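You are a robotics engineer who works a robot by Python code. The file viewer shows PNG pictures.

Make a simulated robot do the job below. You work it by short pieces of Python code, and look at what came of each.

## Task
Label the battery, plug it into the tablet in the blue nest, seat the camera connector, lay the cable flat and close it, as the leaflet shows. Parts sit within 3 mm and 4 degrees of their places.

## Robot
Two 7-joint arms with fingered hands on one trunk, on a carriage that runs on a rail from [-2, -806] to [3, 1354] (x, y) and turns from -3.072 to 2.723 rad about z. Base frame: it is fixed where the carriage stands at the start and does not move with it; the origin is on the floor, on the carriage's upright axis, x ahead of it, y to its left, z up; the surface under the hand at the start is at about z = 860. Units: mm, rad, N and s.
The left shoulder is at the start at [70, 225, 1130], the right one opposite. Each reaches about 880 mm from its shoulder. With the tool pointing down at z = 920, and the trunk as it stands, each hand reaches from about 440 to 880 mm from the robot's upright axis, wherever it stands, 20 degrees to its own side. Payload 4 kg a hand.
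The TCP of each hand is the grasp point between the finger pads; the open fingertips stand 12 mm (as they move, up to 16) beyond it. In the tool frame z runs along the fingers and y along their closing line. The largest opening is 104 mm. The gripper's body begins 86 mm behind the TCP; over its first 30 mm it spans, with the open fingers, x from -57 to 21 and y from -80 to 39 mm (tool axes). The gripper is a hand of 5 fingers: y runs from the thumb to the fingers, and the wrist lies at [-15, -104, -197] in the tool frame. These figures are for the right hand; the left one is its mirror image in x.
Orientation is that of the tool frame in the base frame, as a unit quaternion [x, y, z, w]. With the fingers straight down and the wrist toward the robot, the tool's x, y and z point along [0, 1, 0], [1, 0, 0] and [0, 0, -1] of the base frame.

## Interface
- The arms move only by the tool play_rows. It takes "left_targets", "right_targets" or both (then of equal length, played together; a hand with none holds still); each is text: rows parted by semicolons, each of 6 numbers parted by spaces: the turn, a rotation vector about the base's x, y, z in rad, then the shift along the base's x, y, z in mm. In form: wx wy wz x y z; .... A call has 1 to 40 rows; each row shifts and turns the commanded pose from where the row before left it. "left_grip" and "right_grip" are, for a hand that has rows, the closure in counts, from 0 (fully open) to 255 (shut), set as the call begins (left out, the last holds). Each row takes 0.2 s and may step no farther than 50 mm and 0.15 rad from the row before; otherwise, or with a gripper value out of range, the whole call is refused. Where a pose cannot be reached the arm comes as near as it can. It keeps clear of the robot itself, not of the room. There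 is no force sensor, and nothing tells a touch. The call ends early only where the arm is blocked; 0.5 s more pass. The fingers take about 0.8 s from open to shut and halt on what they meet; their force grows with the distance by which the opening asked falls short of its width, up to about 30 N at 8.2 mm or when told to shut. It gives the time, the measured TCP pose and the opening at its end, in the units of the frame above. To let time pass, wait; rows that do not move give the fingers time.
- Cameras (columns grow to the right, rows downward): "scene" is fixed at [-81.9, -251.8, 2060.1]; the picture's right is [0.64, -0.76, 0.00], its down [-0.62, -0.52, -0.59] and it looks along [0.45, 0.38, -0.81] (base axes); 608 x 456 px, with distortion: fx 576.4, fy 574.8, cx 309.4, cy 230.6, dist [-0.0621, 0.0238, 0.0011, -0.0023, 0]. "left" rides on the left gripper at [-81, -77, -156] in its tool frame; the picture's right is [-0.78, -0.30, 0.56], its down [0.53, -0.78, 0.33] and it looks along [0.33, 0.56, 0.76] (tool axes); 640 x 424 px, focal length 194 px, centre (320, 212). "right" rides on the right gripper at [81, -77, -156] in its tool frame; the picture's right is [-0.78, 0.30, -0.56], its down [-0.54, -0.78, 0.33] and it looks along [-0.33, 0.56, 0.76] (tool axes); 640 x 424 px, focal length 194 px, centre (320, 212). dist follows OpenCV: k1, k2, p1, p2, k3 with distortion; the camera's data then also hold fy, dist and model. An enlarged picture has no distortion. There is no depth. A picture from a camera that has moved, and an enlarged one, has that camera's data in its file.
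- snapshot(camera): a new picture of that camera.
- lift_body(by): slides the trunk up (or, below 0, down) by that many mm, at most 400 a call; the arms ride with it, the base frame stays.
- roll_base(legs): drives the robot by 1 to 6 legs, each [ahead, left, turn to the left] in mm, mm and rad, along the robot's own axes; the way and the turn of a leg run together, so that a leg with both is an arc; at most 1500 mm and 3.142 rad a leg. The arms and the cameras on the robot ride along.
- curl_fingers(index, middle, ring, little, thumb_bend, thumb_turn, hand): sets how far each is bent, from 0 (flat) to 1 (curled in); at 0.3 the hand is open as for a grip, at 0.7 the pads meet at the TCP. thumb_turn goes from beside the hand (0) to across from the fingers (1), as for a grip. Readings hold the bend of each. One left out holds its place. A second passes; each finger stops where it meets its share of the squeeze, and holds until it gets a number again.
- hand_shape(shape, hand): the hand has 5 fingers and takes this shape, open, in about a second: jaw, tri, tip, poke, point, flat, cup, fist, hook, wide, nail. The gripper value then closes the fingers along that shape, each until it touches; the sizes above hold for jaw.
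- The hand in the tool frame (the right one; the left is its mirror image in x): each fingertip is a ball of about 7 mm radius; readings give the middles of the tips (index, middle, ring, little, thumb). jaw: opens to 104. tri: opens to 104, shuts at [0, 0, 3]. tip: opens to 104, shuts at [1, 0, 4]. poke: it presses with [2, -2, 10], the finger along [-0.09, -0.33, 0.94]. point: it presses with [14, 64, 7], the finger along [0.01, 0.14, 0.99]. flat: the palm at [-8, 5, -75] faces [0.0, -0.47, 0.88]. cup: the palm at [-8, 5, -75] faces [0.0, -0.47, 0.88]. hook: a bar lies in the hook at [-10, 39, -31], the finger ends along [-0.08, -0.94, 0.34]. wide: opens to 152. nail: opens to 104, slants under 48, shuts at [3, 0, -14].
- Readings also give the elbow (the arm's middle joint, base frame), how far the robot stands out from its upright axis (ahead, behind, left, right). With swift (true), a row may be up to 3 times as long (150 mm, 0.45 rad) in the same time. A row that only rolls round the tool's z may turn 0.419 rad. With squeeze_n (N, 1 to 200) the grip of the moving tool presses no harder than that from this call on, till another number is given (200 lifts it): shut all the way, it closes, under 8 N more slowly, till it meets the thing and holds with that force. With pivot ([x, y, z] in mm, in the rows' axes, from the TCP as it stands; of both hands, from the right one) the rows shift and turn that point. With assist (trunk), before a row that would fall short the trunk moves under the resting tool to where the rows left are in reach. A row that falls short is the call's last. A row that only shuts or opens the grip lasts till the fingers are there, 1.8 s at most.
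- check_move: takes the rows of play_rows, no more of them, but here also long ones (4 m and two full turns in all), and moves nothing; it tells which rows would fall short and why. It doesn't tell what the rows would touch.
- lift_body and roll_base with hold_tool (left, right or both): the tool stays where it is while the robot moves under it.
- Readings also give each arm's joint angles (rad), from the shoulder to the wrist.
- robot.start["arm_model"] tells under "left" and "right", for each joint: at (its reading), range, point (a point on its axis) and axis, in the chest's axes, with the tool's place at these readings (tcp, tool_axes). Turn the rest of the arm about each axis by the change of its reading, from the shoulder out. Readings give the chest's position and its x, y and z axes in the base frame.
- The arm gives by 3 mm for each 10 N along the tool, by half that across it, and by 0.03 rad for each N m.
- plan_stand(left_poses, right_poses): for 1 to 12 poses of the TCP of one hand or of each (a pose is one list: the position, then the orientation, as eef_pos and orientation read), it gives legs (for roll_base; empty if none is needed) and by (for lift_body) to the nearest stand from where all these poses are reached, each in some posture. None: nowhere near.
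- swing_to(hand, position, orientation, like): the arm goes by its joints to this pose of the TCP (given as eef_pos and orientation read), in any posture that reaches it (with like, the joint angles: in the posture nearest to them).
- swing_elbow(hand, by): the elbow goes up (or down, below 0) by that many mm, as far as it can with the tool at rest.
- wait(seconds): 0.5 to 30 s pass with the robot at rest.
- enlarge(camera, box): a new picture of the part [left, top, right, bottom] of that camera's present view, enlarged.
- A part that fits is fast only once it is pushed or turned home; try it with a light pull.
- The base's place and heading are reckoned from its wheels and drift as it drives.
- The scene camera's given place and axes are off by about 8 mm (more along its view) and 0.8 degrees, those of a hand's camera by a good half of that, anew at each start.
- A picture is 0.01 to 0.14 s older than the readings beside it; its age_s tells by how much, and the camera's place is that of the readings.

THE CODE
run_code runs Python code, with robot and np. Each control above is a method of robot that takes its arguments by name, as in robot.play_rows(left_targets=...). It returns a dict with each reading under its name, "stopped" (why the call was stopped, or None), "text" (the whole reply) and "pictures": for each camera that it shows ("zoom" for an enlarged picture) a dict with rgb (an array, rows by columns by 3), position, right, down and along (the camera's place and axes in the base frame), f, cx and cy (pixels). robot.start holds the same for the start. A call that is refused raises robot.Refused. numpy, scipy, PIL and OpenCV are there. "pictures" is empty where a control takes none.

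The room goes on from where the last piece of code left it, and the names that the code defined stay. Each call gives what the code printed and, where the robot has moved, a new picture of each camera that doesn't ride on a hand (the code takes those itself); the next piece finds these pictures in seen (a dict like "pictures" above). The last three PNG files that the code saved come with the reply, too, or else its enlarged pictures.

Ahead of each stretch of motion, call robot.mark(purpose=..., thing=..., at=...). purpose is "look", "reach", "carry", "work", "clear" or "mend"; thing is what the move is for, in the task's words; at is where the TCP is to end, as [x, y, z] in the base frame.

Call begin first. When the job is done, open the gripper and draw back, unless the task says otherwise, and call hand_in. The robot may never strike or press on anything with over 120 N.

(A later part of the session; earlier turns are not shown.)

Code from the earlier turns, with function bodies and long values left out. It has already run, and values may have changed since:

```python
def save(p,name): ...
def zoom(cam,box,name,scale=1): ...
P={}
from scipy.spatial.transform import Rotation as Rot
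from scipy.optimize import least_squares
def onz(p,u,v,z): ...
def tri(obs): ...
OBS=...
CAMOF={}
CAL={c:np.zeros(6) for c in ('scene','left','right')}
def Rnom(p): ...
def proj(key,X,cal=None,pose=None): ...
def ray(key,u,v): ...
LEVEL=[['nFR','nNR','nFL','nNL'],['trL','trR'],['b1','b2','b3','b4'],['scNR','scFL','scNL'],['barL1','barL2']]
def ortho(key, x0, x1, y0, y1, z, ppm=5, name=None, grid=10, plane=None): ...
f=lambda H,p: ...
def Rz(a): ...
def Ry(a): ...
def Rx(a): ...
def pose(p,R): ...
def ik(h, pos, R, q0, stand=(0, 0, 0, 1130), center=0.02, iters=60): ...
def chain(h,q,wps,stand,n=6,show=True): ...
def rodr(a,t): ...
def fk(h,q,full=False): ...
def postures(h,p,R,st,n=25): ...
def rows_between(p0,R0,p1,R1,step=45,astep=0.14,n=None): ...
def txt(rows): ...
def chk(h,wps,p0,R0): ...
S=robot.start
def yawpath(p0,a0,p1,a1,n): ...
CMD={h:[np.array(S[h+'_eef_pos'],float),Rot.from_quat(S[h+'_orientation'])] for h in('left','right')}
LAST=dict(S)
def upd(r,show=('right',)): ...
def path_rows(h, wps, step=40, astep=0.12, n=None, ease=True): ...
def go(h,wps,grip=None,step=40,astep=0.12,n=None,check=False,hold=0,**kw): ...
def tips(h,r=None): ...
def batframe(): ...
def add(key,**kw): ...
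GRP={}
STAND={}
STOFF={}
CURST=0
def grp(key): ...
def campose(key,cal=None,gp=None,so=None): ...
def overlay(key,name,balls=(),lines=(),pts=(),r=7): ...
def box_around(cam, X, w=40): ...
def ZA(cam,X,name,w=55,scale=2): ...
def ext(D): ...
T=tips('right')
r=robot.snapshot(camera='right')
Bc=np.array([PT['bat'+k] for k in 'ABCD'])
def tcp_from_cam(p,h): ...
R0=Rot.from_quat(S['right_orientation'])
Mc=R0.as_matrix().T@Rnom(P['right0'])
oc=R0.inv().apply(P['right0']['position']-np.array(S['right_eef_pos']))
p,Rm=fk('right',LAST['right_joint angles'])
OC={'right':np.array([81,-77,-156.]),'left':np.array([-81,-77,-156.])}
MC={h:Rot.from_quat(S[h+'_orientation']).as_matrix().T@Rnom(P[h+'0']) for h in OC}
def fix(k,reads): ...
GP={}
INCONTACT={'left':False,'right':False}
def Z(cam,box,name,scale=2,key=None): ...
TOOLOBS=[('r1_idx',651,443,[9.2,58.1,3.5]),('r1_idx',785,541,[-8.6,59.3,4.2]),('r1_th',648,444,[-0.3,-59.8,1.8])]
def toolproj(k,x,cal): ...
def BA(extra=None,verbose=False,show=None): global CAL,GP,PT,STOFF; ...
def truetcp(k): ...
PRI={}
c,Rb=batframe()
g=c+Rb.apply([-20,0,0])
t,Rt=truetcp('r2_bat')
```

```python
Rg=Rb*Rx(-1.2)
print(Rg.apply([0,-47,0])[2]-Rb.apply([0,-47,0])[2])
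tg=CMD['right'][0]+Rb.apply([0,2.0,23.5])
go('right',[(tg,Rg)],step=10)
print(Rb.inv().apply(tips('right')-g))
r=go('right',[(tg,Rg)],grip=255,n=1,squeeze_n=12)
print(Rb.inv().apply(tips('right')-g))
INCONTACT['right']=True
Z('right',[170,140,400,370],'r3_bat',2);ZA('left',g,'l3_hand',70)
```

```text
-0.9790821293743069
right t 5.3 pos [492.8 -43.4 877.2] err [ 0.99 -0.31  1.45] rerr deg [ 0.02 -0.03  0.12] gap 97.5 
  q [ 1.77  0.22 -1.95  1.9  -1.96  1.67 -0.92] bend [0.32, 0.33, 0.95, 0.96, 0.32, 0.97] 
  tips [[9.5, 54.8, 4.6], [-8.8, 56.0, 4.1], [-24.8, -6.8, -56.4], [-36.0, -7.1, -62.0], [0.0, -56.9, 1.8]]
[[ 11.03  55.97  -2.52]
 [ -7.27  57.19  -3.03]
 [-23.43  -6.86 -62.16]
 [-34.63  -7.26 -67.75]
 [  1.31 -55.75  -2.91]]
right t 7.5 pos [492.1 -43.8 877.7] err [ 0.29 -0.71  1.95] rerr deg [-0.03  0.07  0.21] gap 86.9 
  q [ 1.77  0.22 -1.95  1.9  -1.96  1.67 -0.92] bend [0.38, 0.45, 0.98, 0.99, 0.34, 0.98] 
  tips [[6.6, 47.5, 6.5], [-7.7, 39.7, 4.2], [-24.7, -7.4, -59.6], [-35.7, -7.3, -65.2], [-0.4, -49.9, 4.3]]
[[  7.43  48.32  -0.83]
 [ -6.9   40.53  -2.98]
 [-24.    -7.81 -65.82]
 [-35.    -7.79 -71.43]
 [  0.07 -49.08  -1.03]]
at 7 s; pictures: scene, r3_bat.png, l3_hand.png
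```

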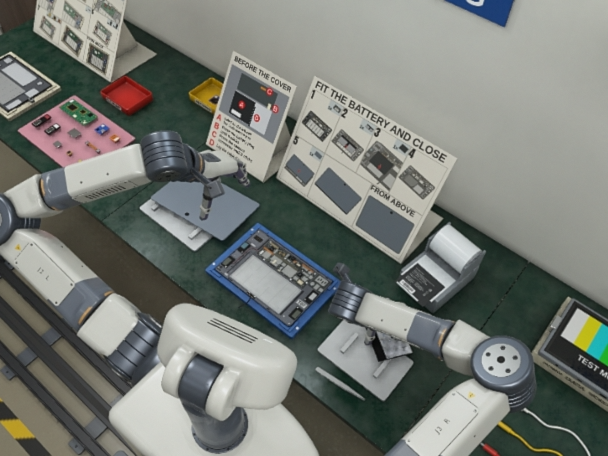

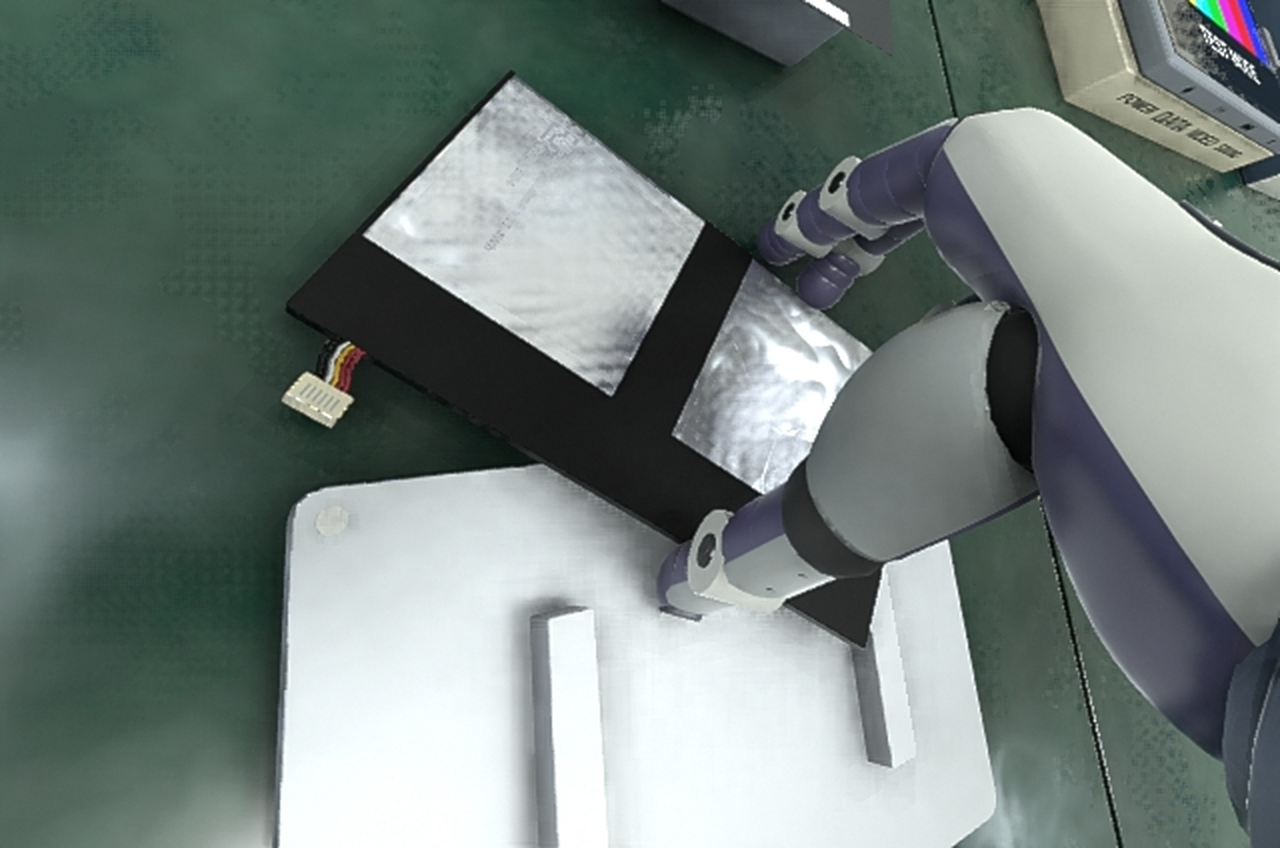

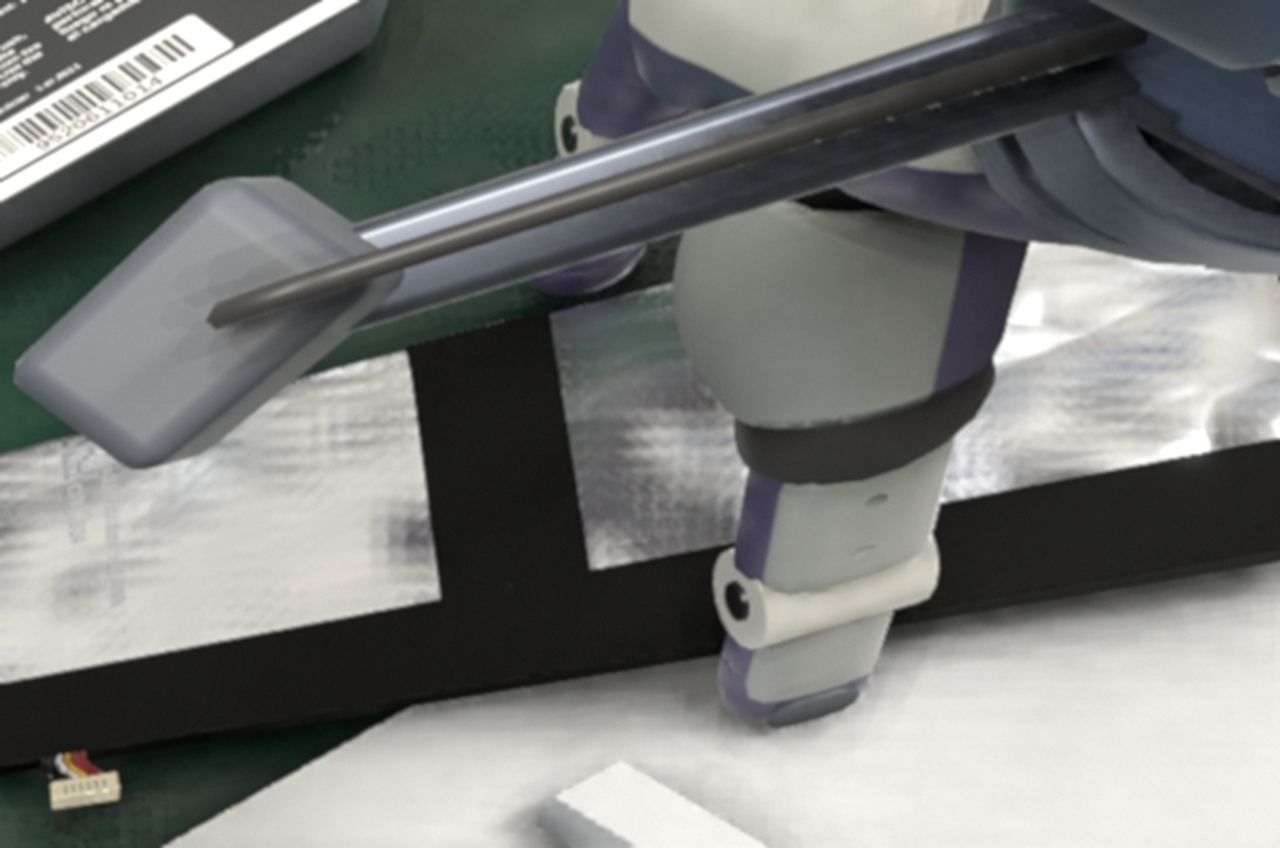

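```python
c0,Rb0=c.copy(),Rb
BM={n:Rb0.inv().apply(PT[n]-c0) for n in ('batA','batB','batC','batD','bi1','bi2','bo1','bo2')}
for n in BM: BM[n][2]=0
print(BM)
def fitpose(model,obs,c,R,extra=None):
    def f(x):
        Rr=R*Rot.from_rotvec(x[:3]);r=[(proj(k,c+x[3:]+Rr.apply(model[n]))-[u,v]) for k,n,u,v in obs]
        if extra: r.append(extra(c+x[3:],Rr))
        return np.concatenate(r)
    s=least_squares(f,np.zeros(6),loss='soft_l1',f_scale=2);print('px',np.linalg.norm(s.fun[:2*len(obs)].reshape(-1,2),axis=1).round(1))
    return c+s.x[3:],R*Rot.from_rotvec(s.x[:3])
add('r3_bat',trL=(331,520),barL1=(550,616),barL2=(593,608),labNR=(893,55))
BA()
o=[('r3_bat','batA',286,305),('r3_bat','batB',512,71),('r3_bat','batD',866,646),('r3_bat','bi1',613,396),('r3_bat','bi2',672,435),('r3_bat','bo1',707,222),('r3_bat','bo2',754,257),
('l3_hand','bi1',441,599),('l3_hand','bi2',590,570),('l3_hand','bo1',409,351),('l3_hand','bo2',551,315)]
c1,Rb1=fitpose(BM,o,c0,Rb0);print(Rb0.inv().apply(c1-c0),np.degrees((Rb0.inv()*Rb1).as_rotvec()))
t,Rt=truetcp('r3_bat');T=Rt.apply(LAST['right_fingertips'])+t;print(t,Rb1.inv().apply(T-c1),T)
ZA('right',(T[0]+T[1])/2,'r3_idx',54);overlay('r3_idx','r3_idx',T)
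```

```text
{'batA': array([ 77.75, -40.06,   0.  ]), 'batB': array([77.88, 40.06,  0.  ]), 'batC': array([-77.44,  40.03,   0.  ]), 'batD': array([-78.19, -40.03,   0.  ]), 'bi1': array([ 12.73, -19.88,   0.  ]), 'bi2': array([ -5.05, -19.69,   0.  ]), 'bo1': array([13.02, 39.54,  0.  ]), 'bo2': array([-4.89, 39.92,  0.  ])}
cost 59.5 427 stands {}
scene [-0.05  1.19 -0.39] [2.96 2.59 3.75]
left [-0.06 -0.05  0.4 ] [ 1.    0.7  -5.17]
right [ 0.04 -0.16 -0.07] [ 0.26  3.65 -1.1 ]
px [0.4 1.9 1.9 2.4 2.2 3.1 2.2 0.7 2.2 0.5 2.8]
[ 2.1  -2.76 -0.39] [1.44 0.16 3.19]
[490.75 -43.47 877.57] [[-12.24  50.49  -1.52]
 [-26.98  43.48  -3.54]
 [-46.68  -5.34 -65.24]
 [-57.64  -4.83 -70.89]
 [-25.14 -46.31   0.62]] [[534.26 -63.65 871.1 ]
 [520.2  -71.36 874.76]
 [474.01 -54.66 939.3 ]
 [468.53 -63.45 946.02]
 [448.01 -17.83 872.61]]
at 7 s; pictures: r3_idx.png
```

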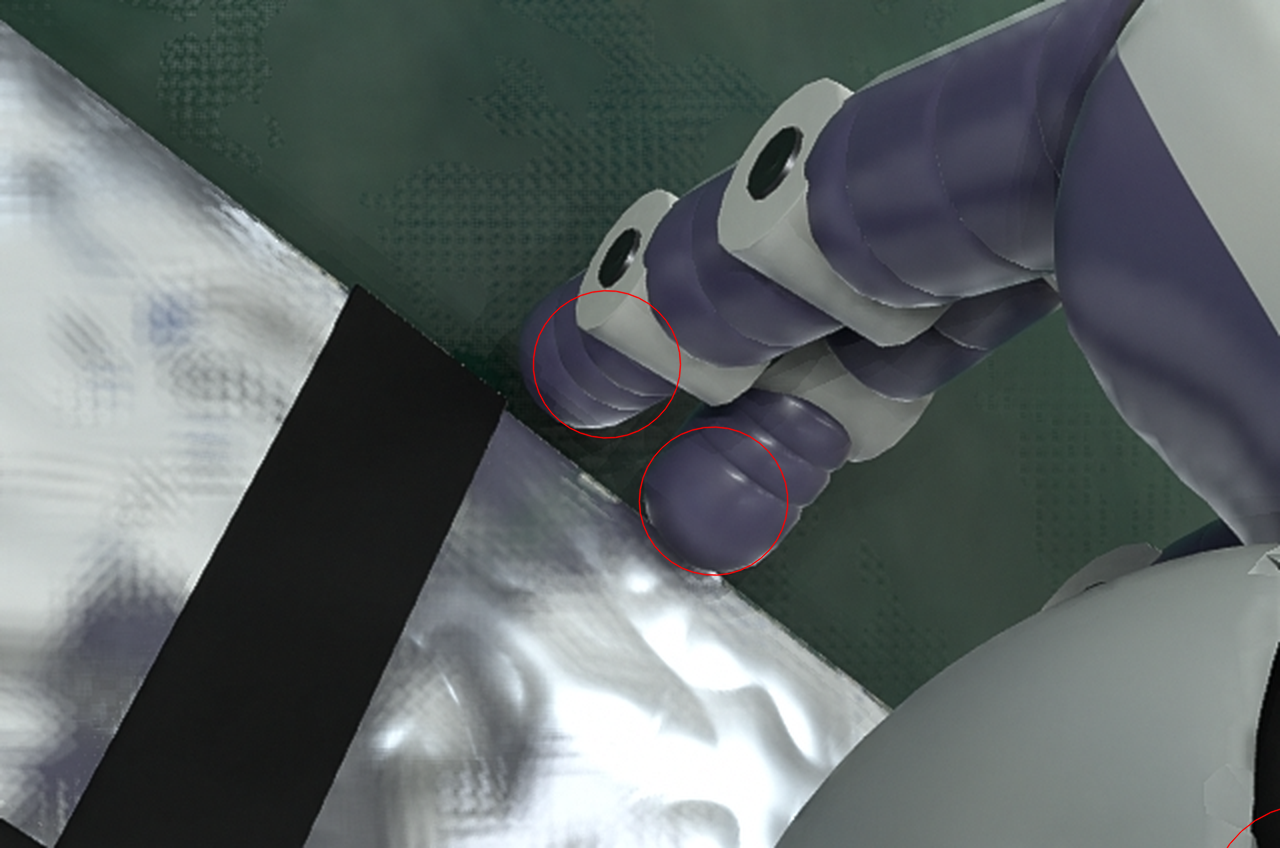

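```python
robot.mark(purpose='mend',thing='battery',at=[float(v) for v in CMD['right'][0]])
Rn=Rb0*Rz(3.0)*Rx(1.3)   # finger side lower than before by 2.5 degrees
cn=c1.copy()
# keep the thumb's height; shift 4 mm toward the battery's middle
thumb_now=CMD['right'][0]+CMD['right'][1].apply([0,-49,4])
want=(Rb0*Rz(3.0)).apply([-20,-48.2,0])+cn
d=want-thumb_now;d-=Rb0.apply([0,0,1])*(d@Rb0.apply([0,0,1]));print(d)
tg=thumb_now+d-Rn.apply([0,-49,4]);print(tg,CMD['right'][0])
rows=[np.zeros(6)]+path_rows('right',[(tg,Rn)],n=2)
r=robot.play_rows(right_targets=txt(rows),right_grip=20);CMD['right']=[tg,Rn];upd(r)
INCONTACT['right']=False
Z('right',[170,140,400,370],'r4_bat',2)
T=tips('right');print((Rb0*Rz(3.0)).inv().apply(T-cn))
overlay('r4_bat','r4_bat',T,[cn+(Rb0*Rz(3.0)).apply([BM['bat'+k] for k in 'ABCD'])])
```

```text
[-0.88  4.5  -0.33]
[489.53 -40.99 873.56] [491.81 -43.09 875.75]
right t 13.4 pos [490.3 -41.8 874. ] err [ 0.77 -0.81  0.44] rerr deg [ 0.19  0.1  -0.  ] gap 88.0 
  q [ 1.75  0.22 -1.93  1.87 -1.92  1.68 -0.9 ] bend [0.38, 0.41, 0.98, 0.99, 0.35, 0.98] 
  tips [[6.6, 47.5, 6.5], [-8.3, 45.3, 4.6], [-24.7, -7.4, -59.6], [-35.7, -7.3, -65.2], [-0.9, -51.2, 4.1]]
[[-13.63  49.29   5.37]
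 [-28.53  47.14   3.44]
 [-45.06  -3.86 -62.08]
 [-56.07  -3.61 -67.66]
 [-21.17 -49.31   0.41]]
at 14 s; pictures: scene, r4_bat.png
```

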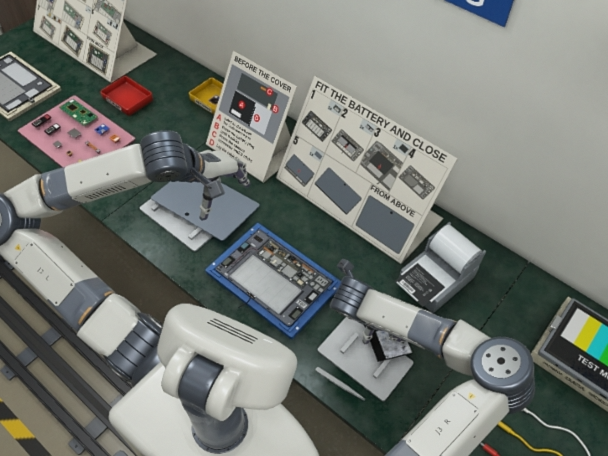

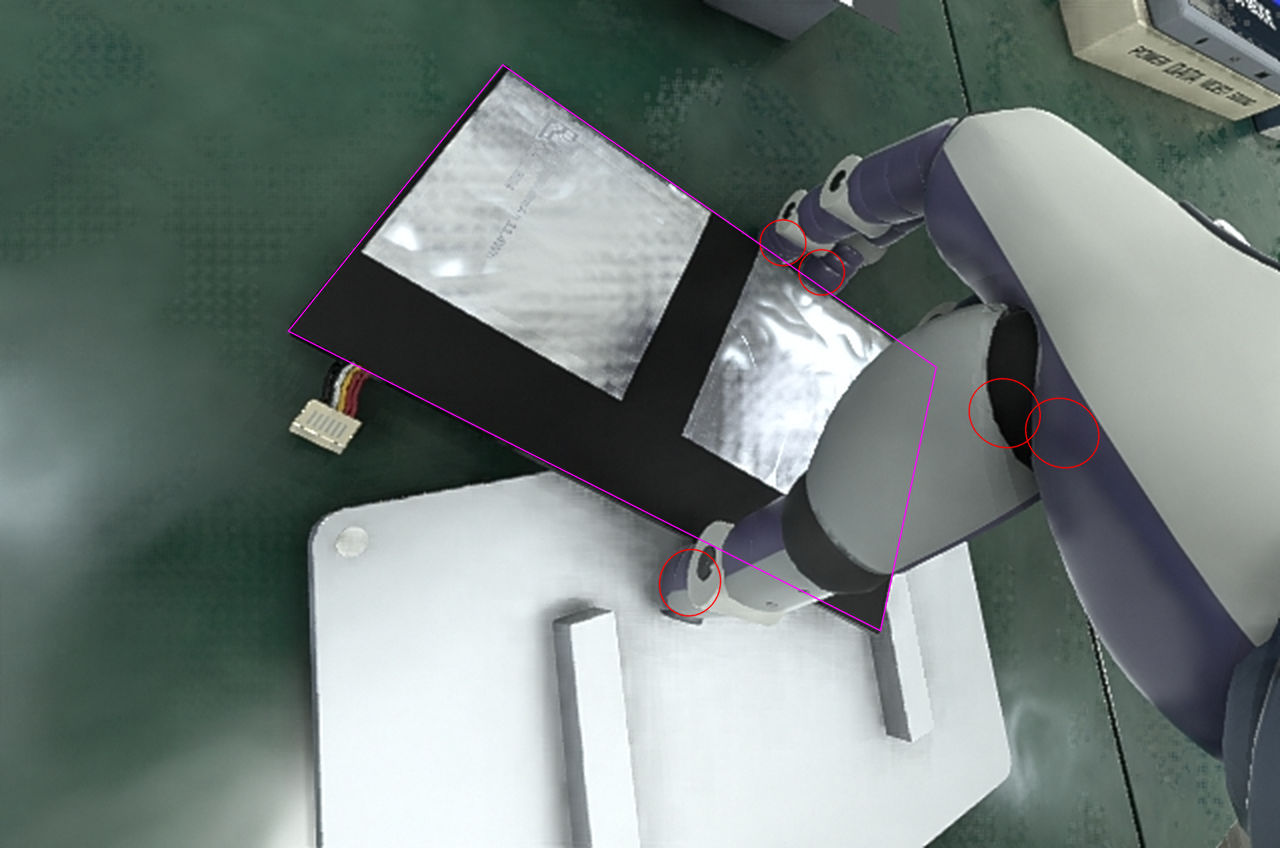

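```python
r=go('right',[(tg,Rn)],grip=255,n=1,squeeze_n=14)
INCONTACT['right']=True
Z('right',[170,140,400,370],'r5_bat',2);ZA('left',g,'l5_hand',70)
T=tips('right');ZA('right',(T[0]+T[1])/2,'r5_idx',54)
```

```text
right t 16.8 pos [490.7 -41.9 873.5] err [ 1.17 -0.91 -0.06] rerr deg [ 0.15 -0.05  0.01] gap 82.9 
  q [ 1.75  0.22 -1.93  1.87 -1.92  1.68 -0.9 ] bend [0.41, 0.41, 0.95, 0.96, 0.36, 0.98] 
  tips [[8.3, 43.9, 3.2], [-8.4, 46.0, 4.6], [-25.0, -7.5, -55.6], [-37.2, -8.3, -62.2], [0.4, -52.4, 4.0]]
at 17 s; pictures: scene, r5_bat.png, l5_hand.png, r5_idx.png
```

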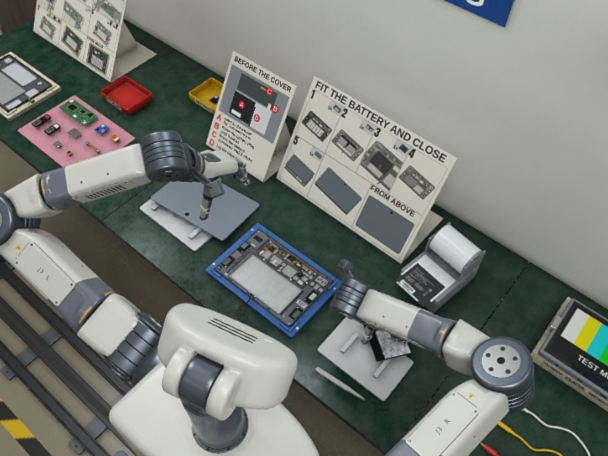

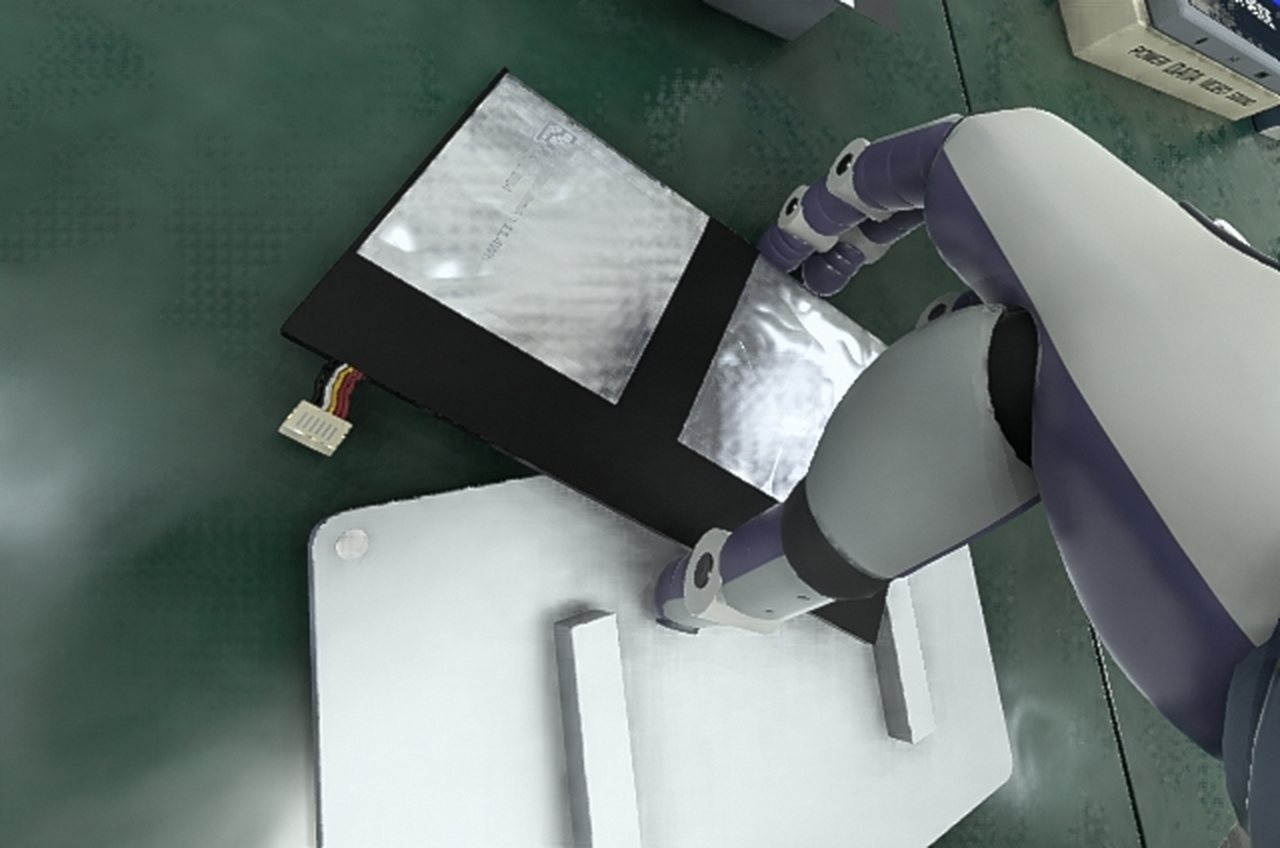

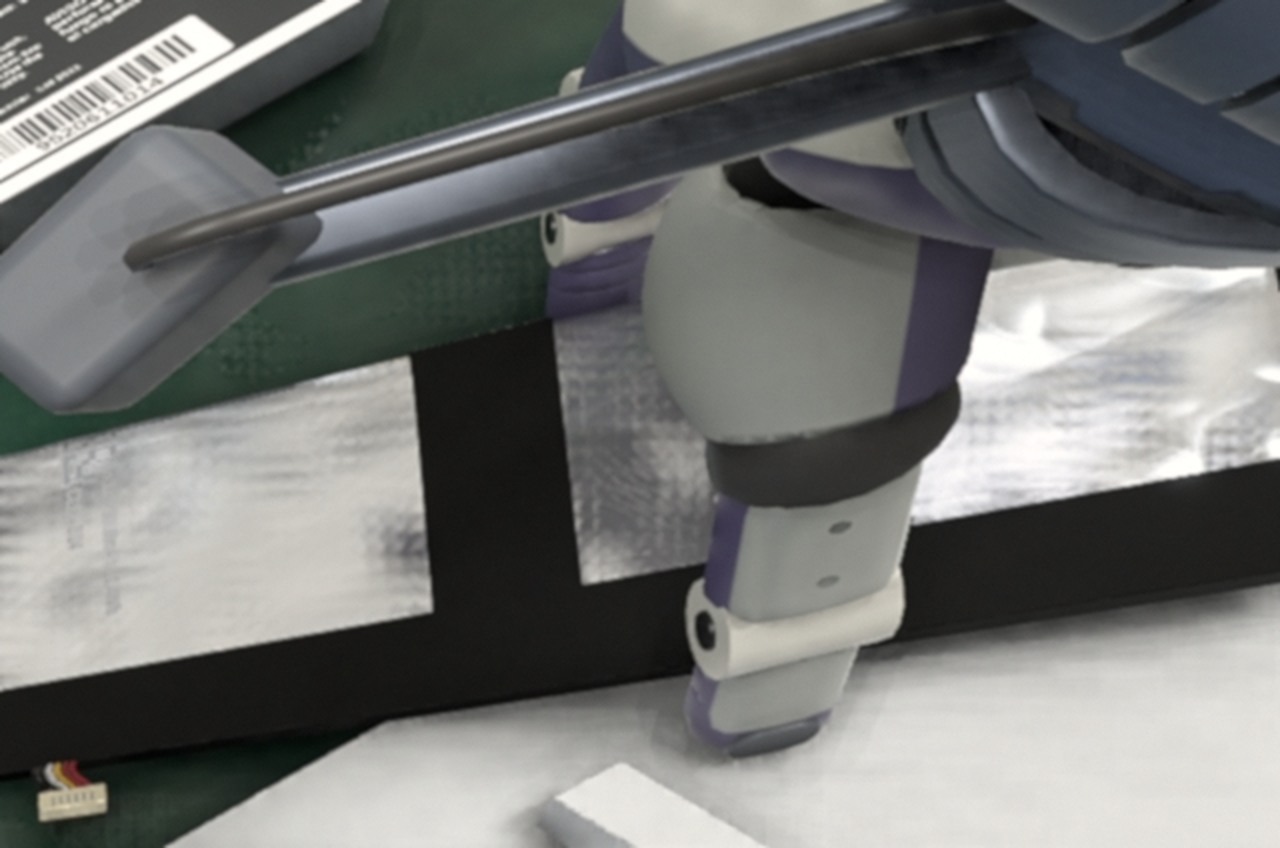

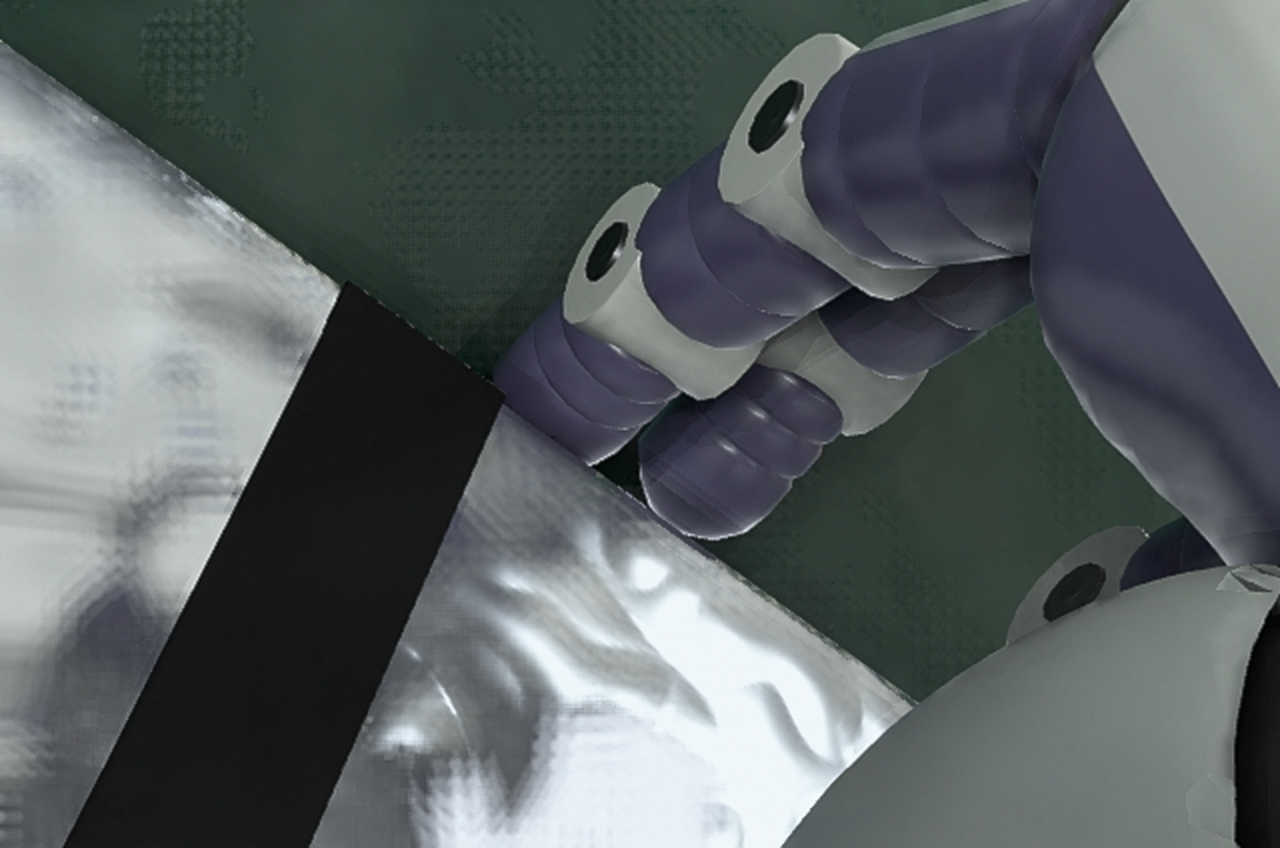

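```python
r=robot.curl_fingers(index=0.5,middle=0.5,thumb_bend=0.45,hand='right');upd(r)
Z('right',[170,140,400,370],'r6_bat',2);ZA('left',g,'l6_hand',70)
T=tips('right');ZA('right',(T[0]+T[1])/2,'r6_idx',54)
```

```text
right t 17.9 pos [489.7 -42.2 874.8] err [ 0.17 -1.21  1.24] rerr deg [ 0.15 -0.05  0.01] gap 77.3 
  q [ 1.75  0.22 -1.93  1.87 -1.92  1.68 -0.9 ] bend [0.46, 0.46, 0.95, 0.96, 0.38, 0.98] 
  tips [[4.6, 38.1, 4.0], [-11.1, 37.8, 5.0], [-25.0, -7.5, -55.6], [-37.2, -8.3, -62.2], [1.3, -53.6, 1.7]]
at 18 s; pictures: scene, r6_bat.png, l6_hand.png, r6_idx.png
```

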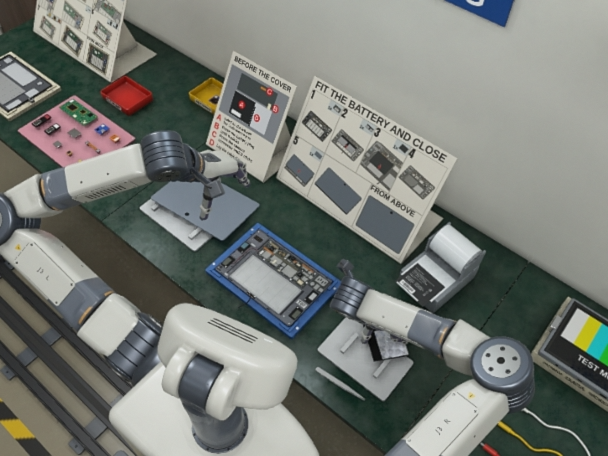

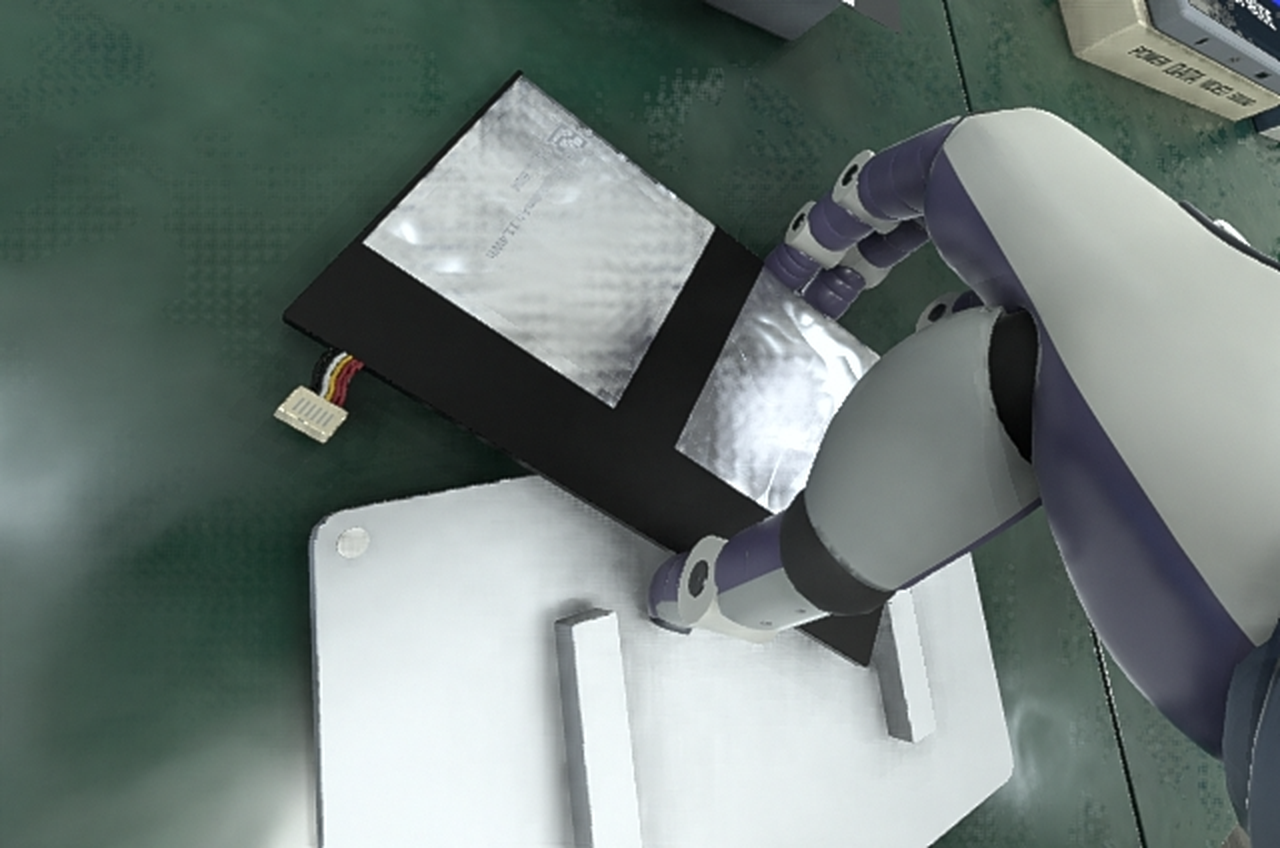

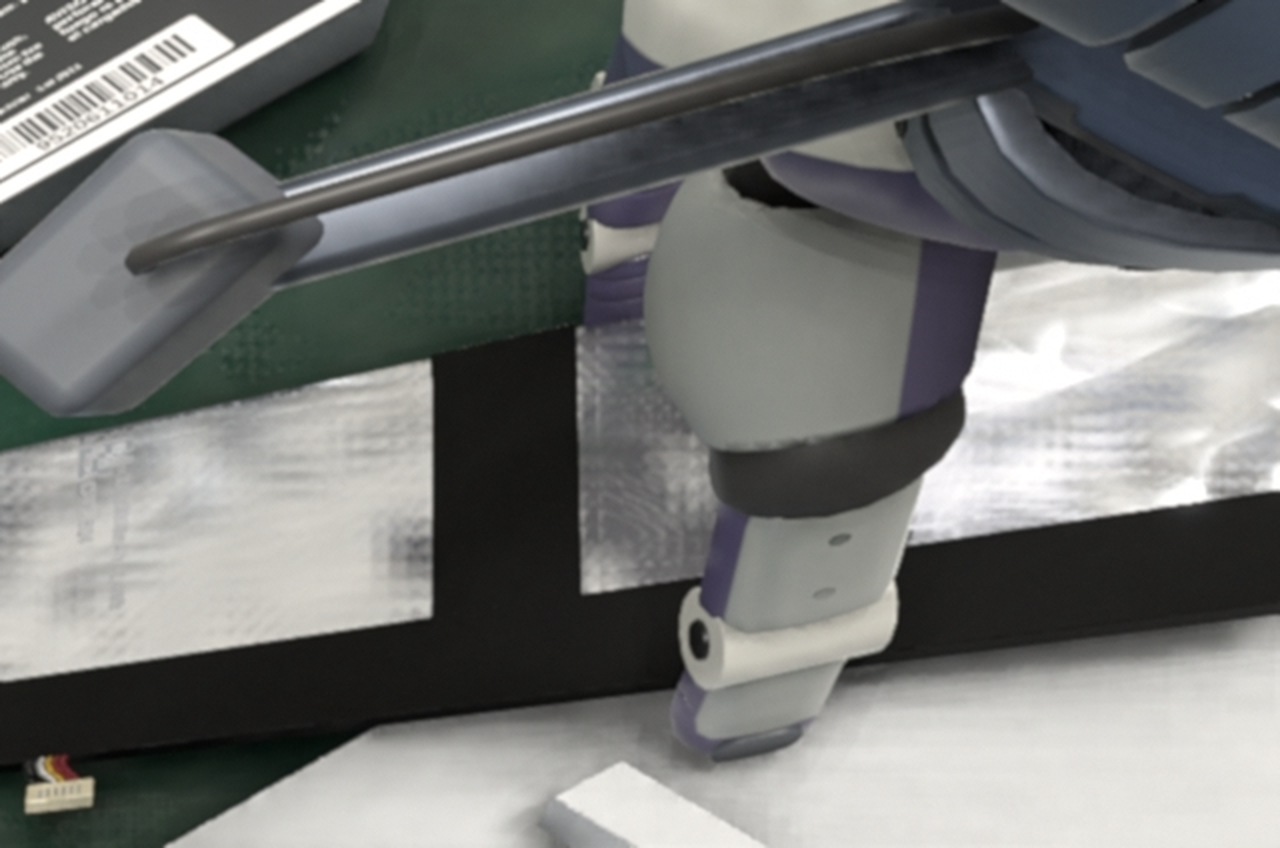

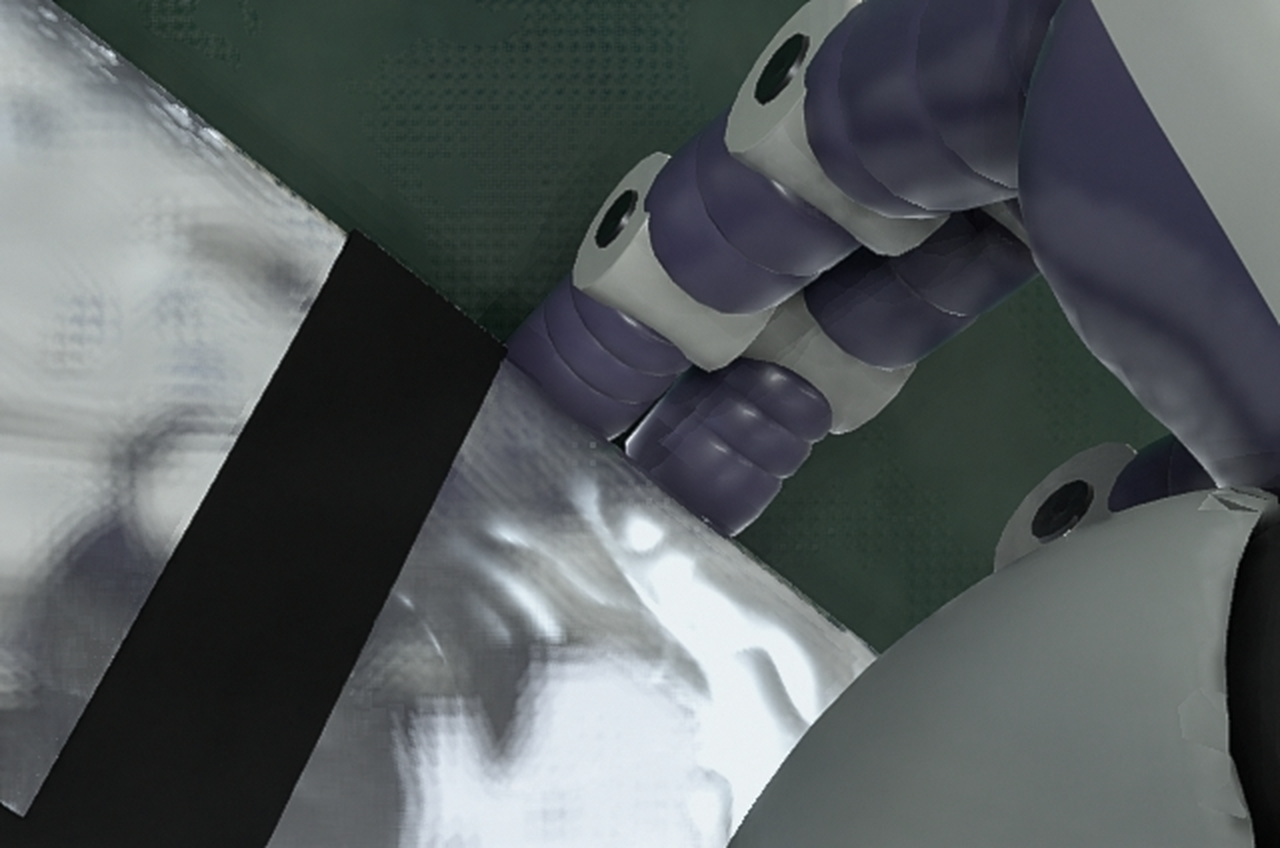

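```python
robot.mark(purpose='carry',thing='battery',at=[413,280,890])
p0=CMD['right'][0].copy()
r=go('right',[(p0+[0,0,30],Rn)],step=8)
INCONTACT['right']=False
Z('right',[170,140,400,370],'r7_bat',2);ZA('left',g+[0,0,30],'l7_hand',80)
```

```text
right t 19.2 pos [489.6 -40.9 905.6] err [0.07 0.09 2.04] rerr deg [ 0.04 -0.1   0.01] gap 61.5 
  q [ 1.8   0.23 -1.89  1.88 -1.87  1.71 -0.93] bend [0.52, 0.5, 0.95, 0.96, 0.41, 0.98] 
  tips [[3.4, 29.4, 4.6], [-10.5, 32.6, 4.1], [-25.0, -7.5, -55.6], [-37.2, -8.3, -62.2], [1.5, -47.5, 3.1]]
at 19 s; pictures: scene, r7_bat.png, l7_hand.png
```

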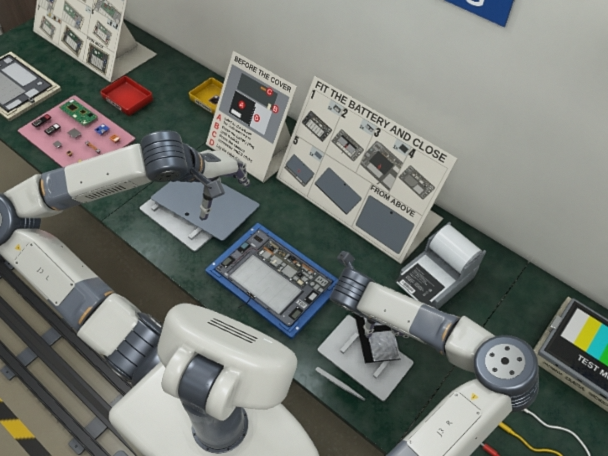

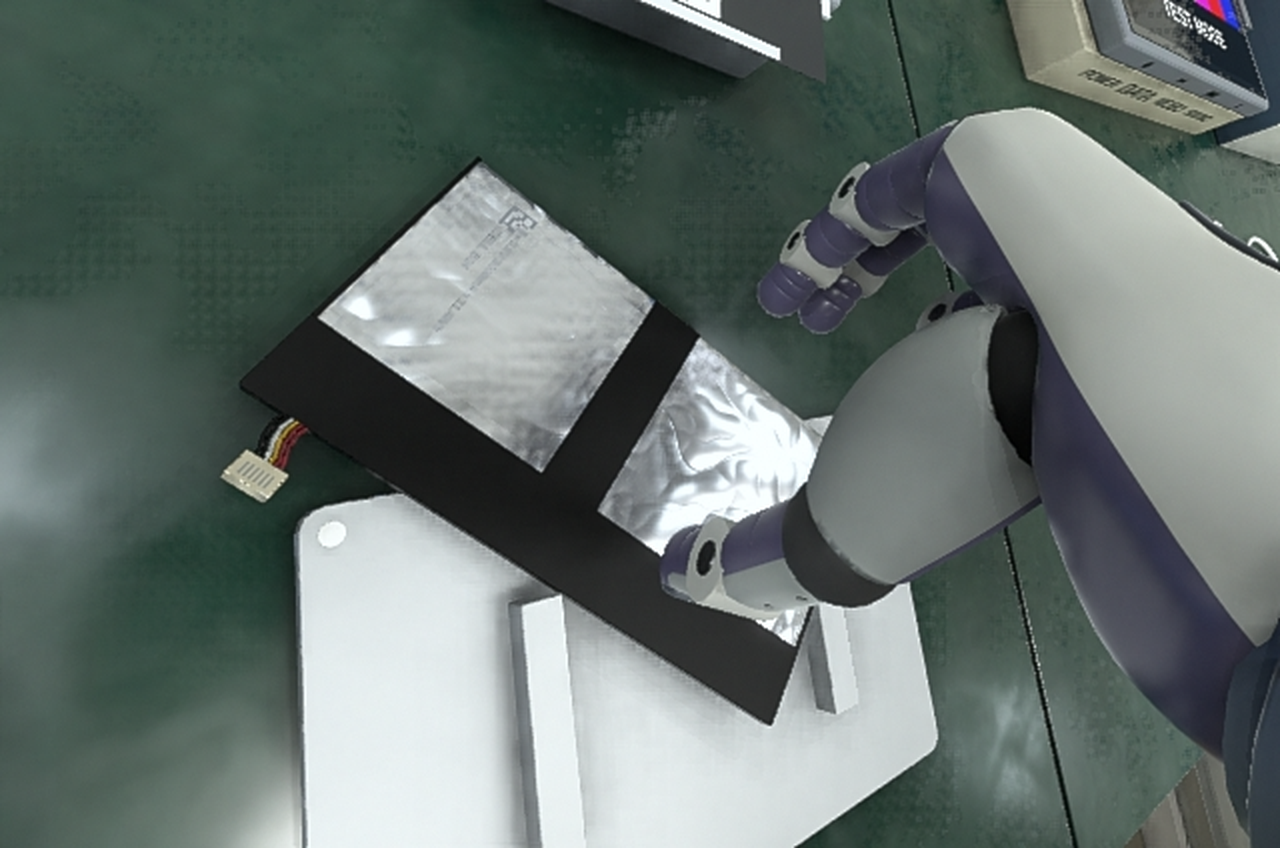

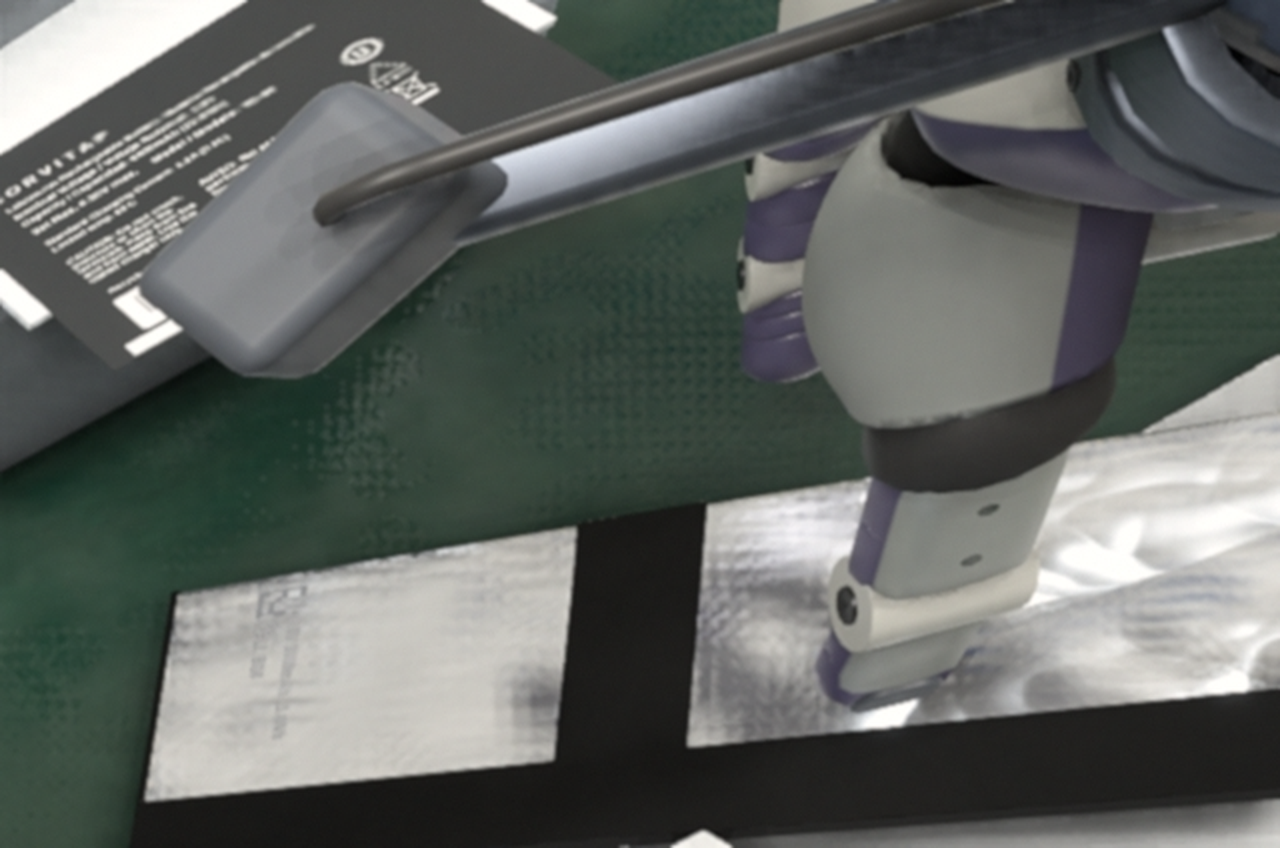

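```python
add('r7_bat',trL=(331,534),barL1=(524,604),barL2=(562,595),labNR=(825,82),stripR=(780,59))
BA()
Z('scene',[335,290,425,375],'s7_bat',2)
Z('left',[490,75,640,190],'l7_bat',2)
```

```text
cost 61.6 443 stands {}
scene [-0.04  1.2  -0.39] [2.82 2.86 4.24]
left [-0.05 -0.05  0.39] [ 1.12  0.58 -5.05]
right [ 0.05 -0.15 -0.08] [ 0.22  3.69 -1.02]
at 19 s; pictures: s7_bat.png, l7_bat.png
```

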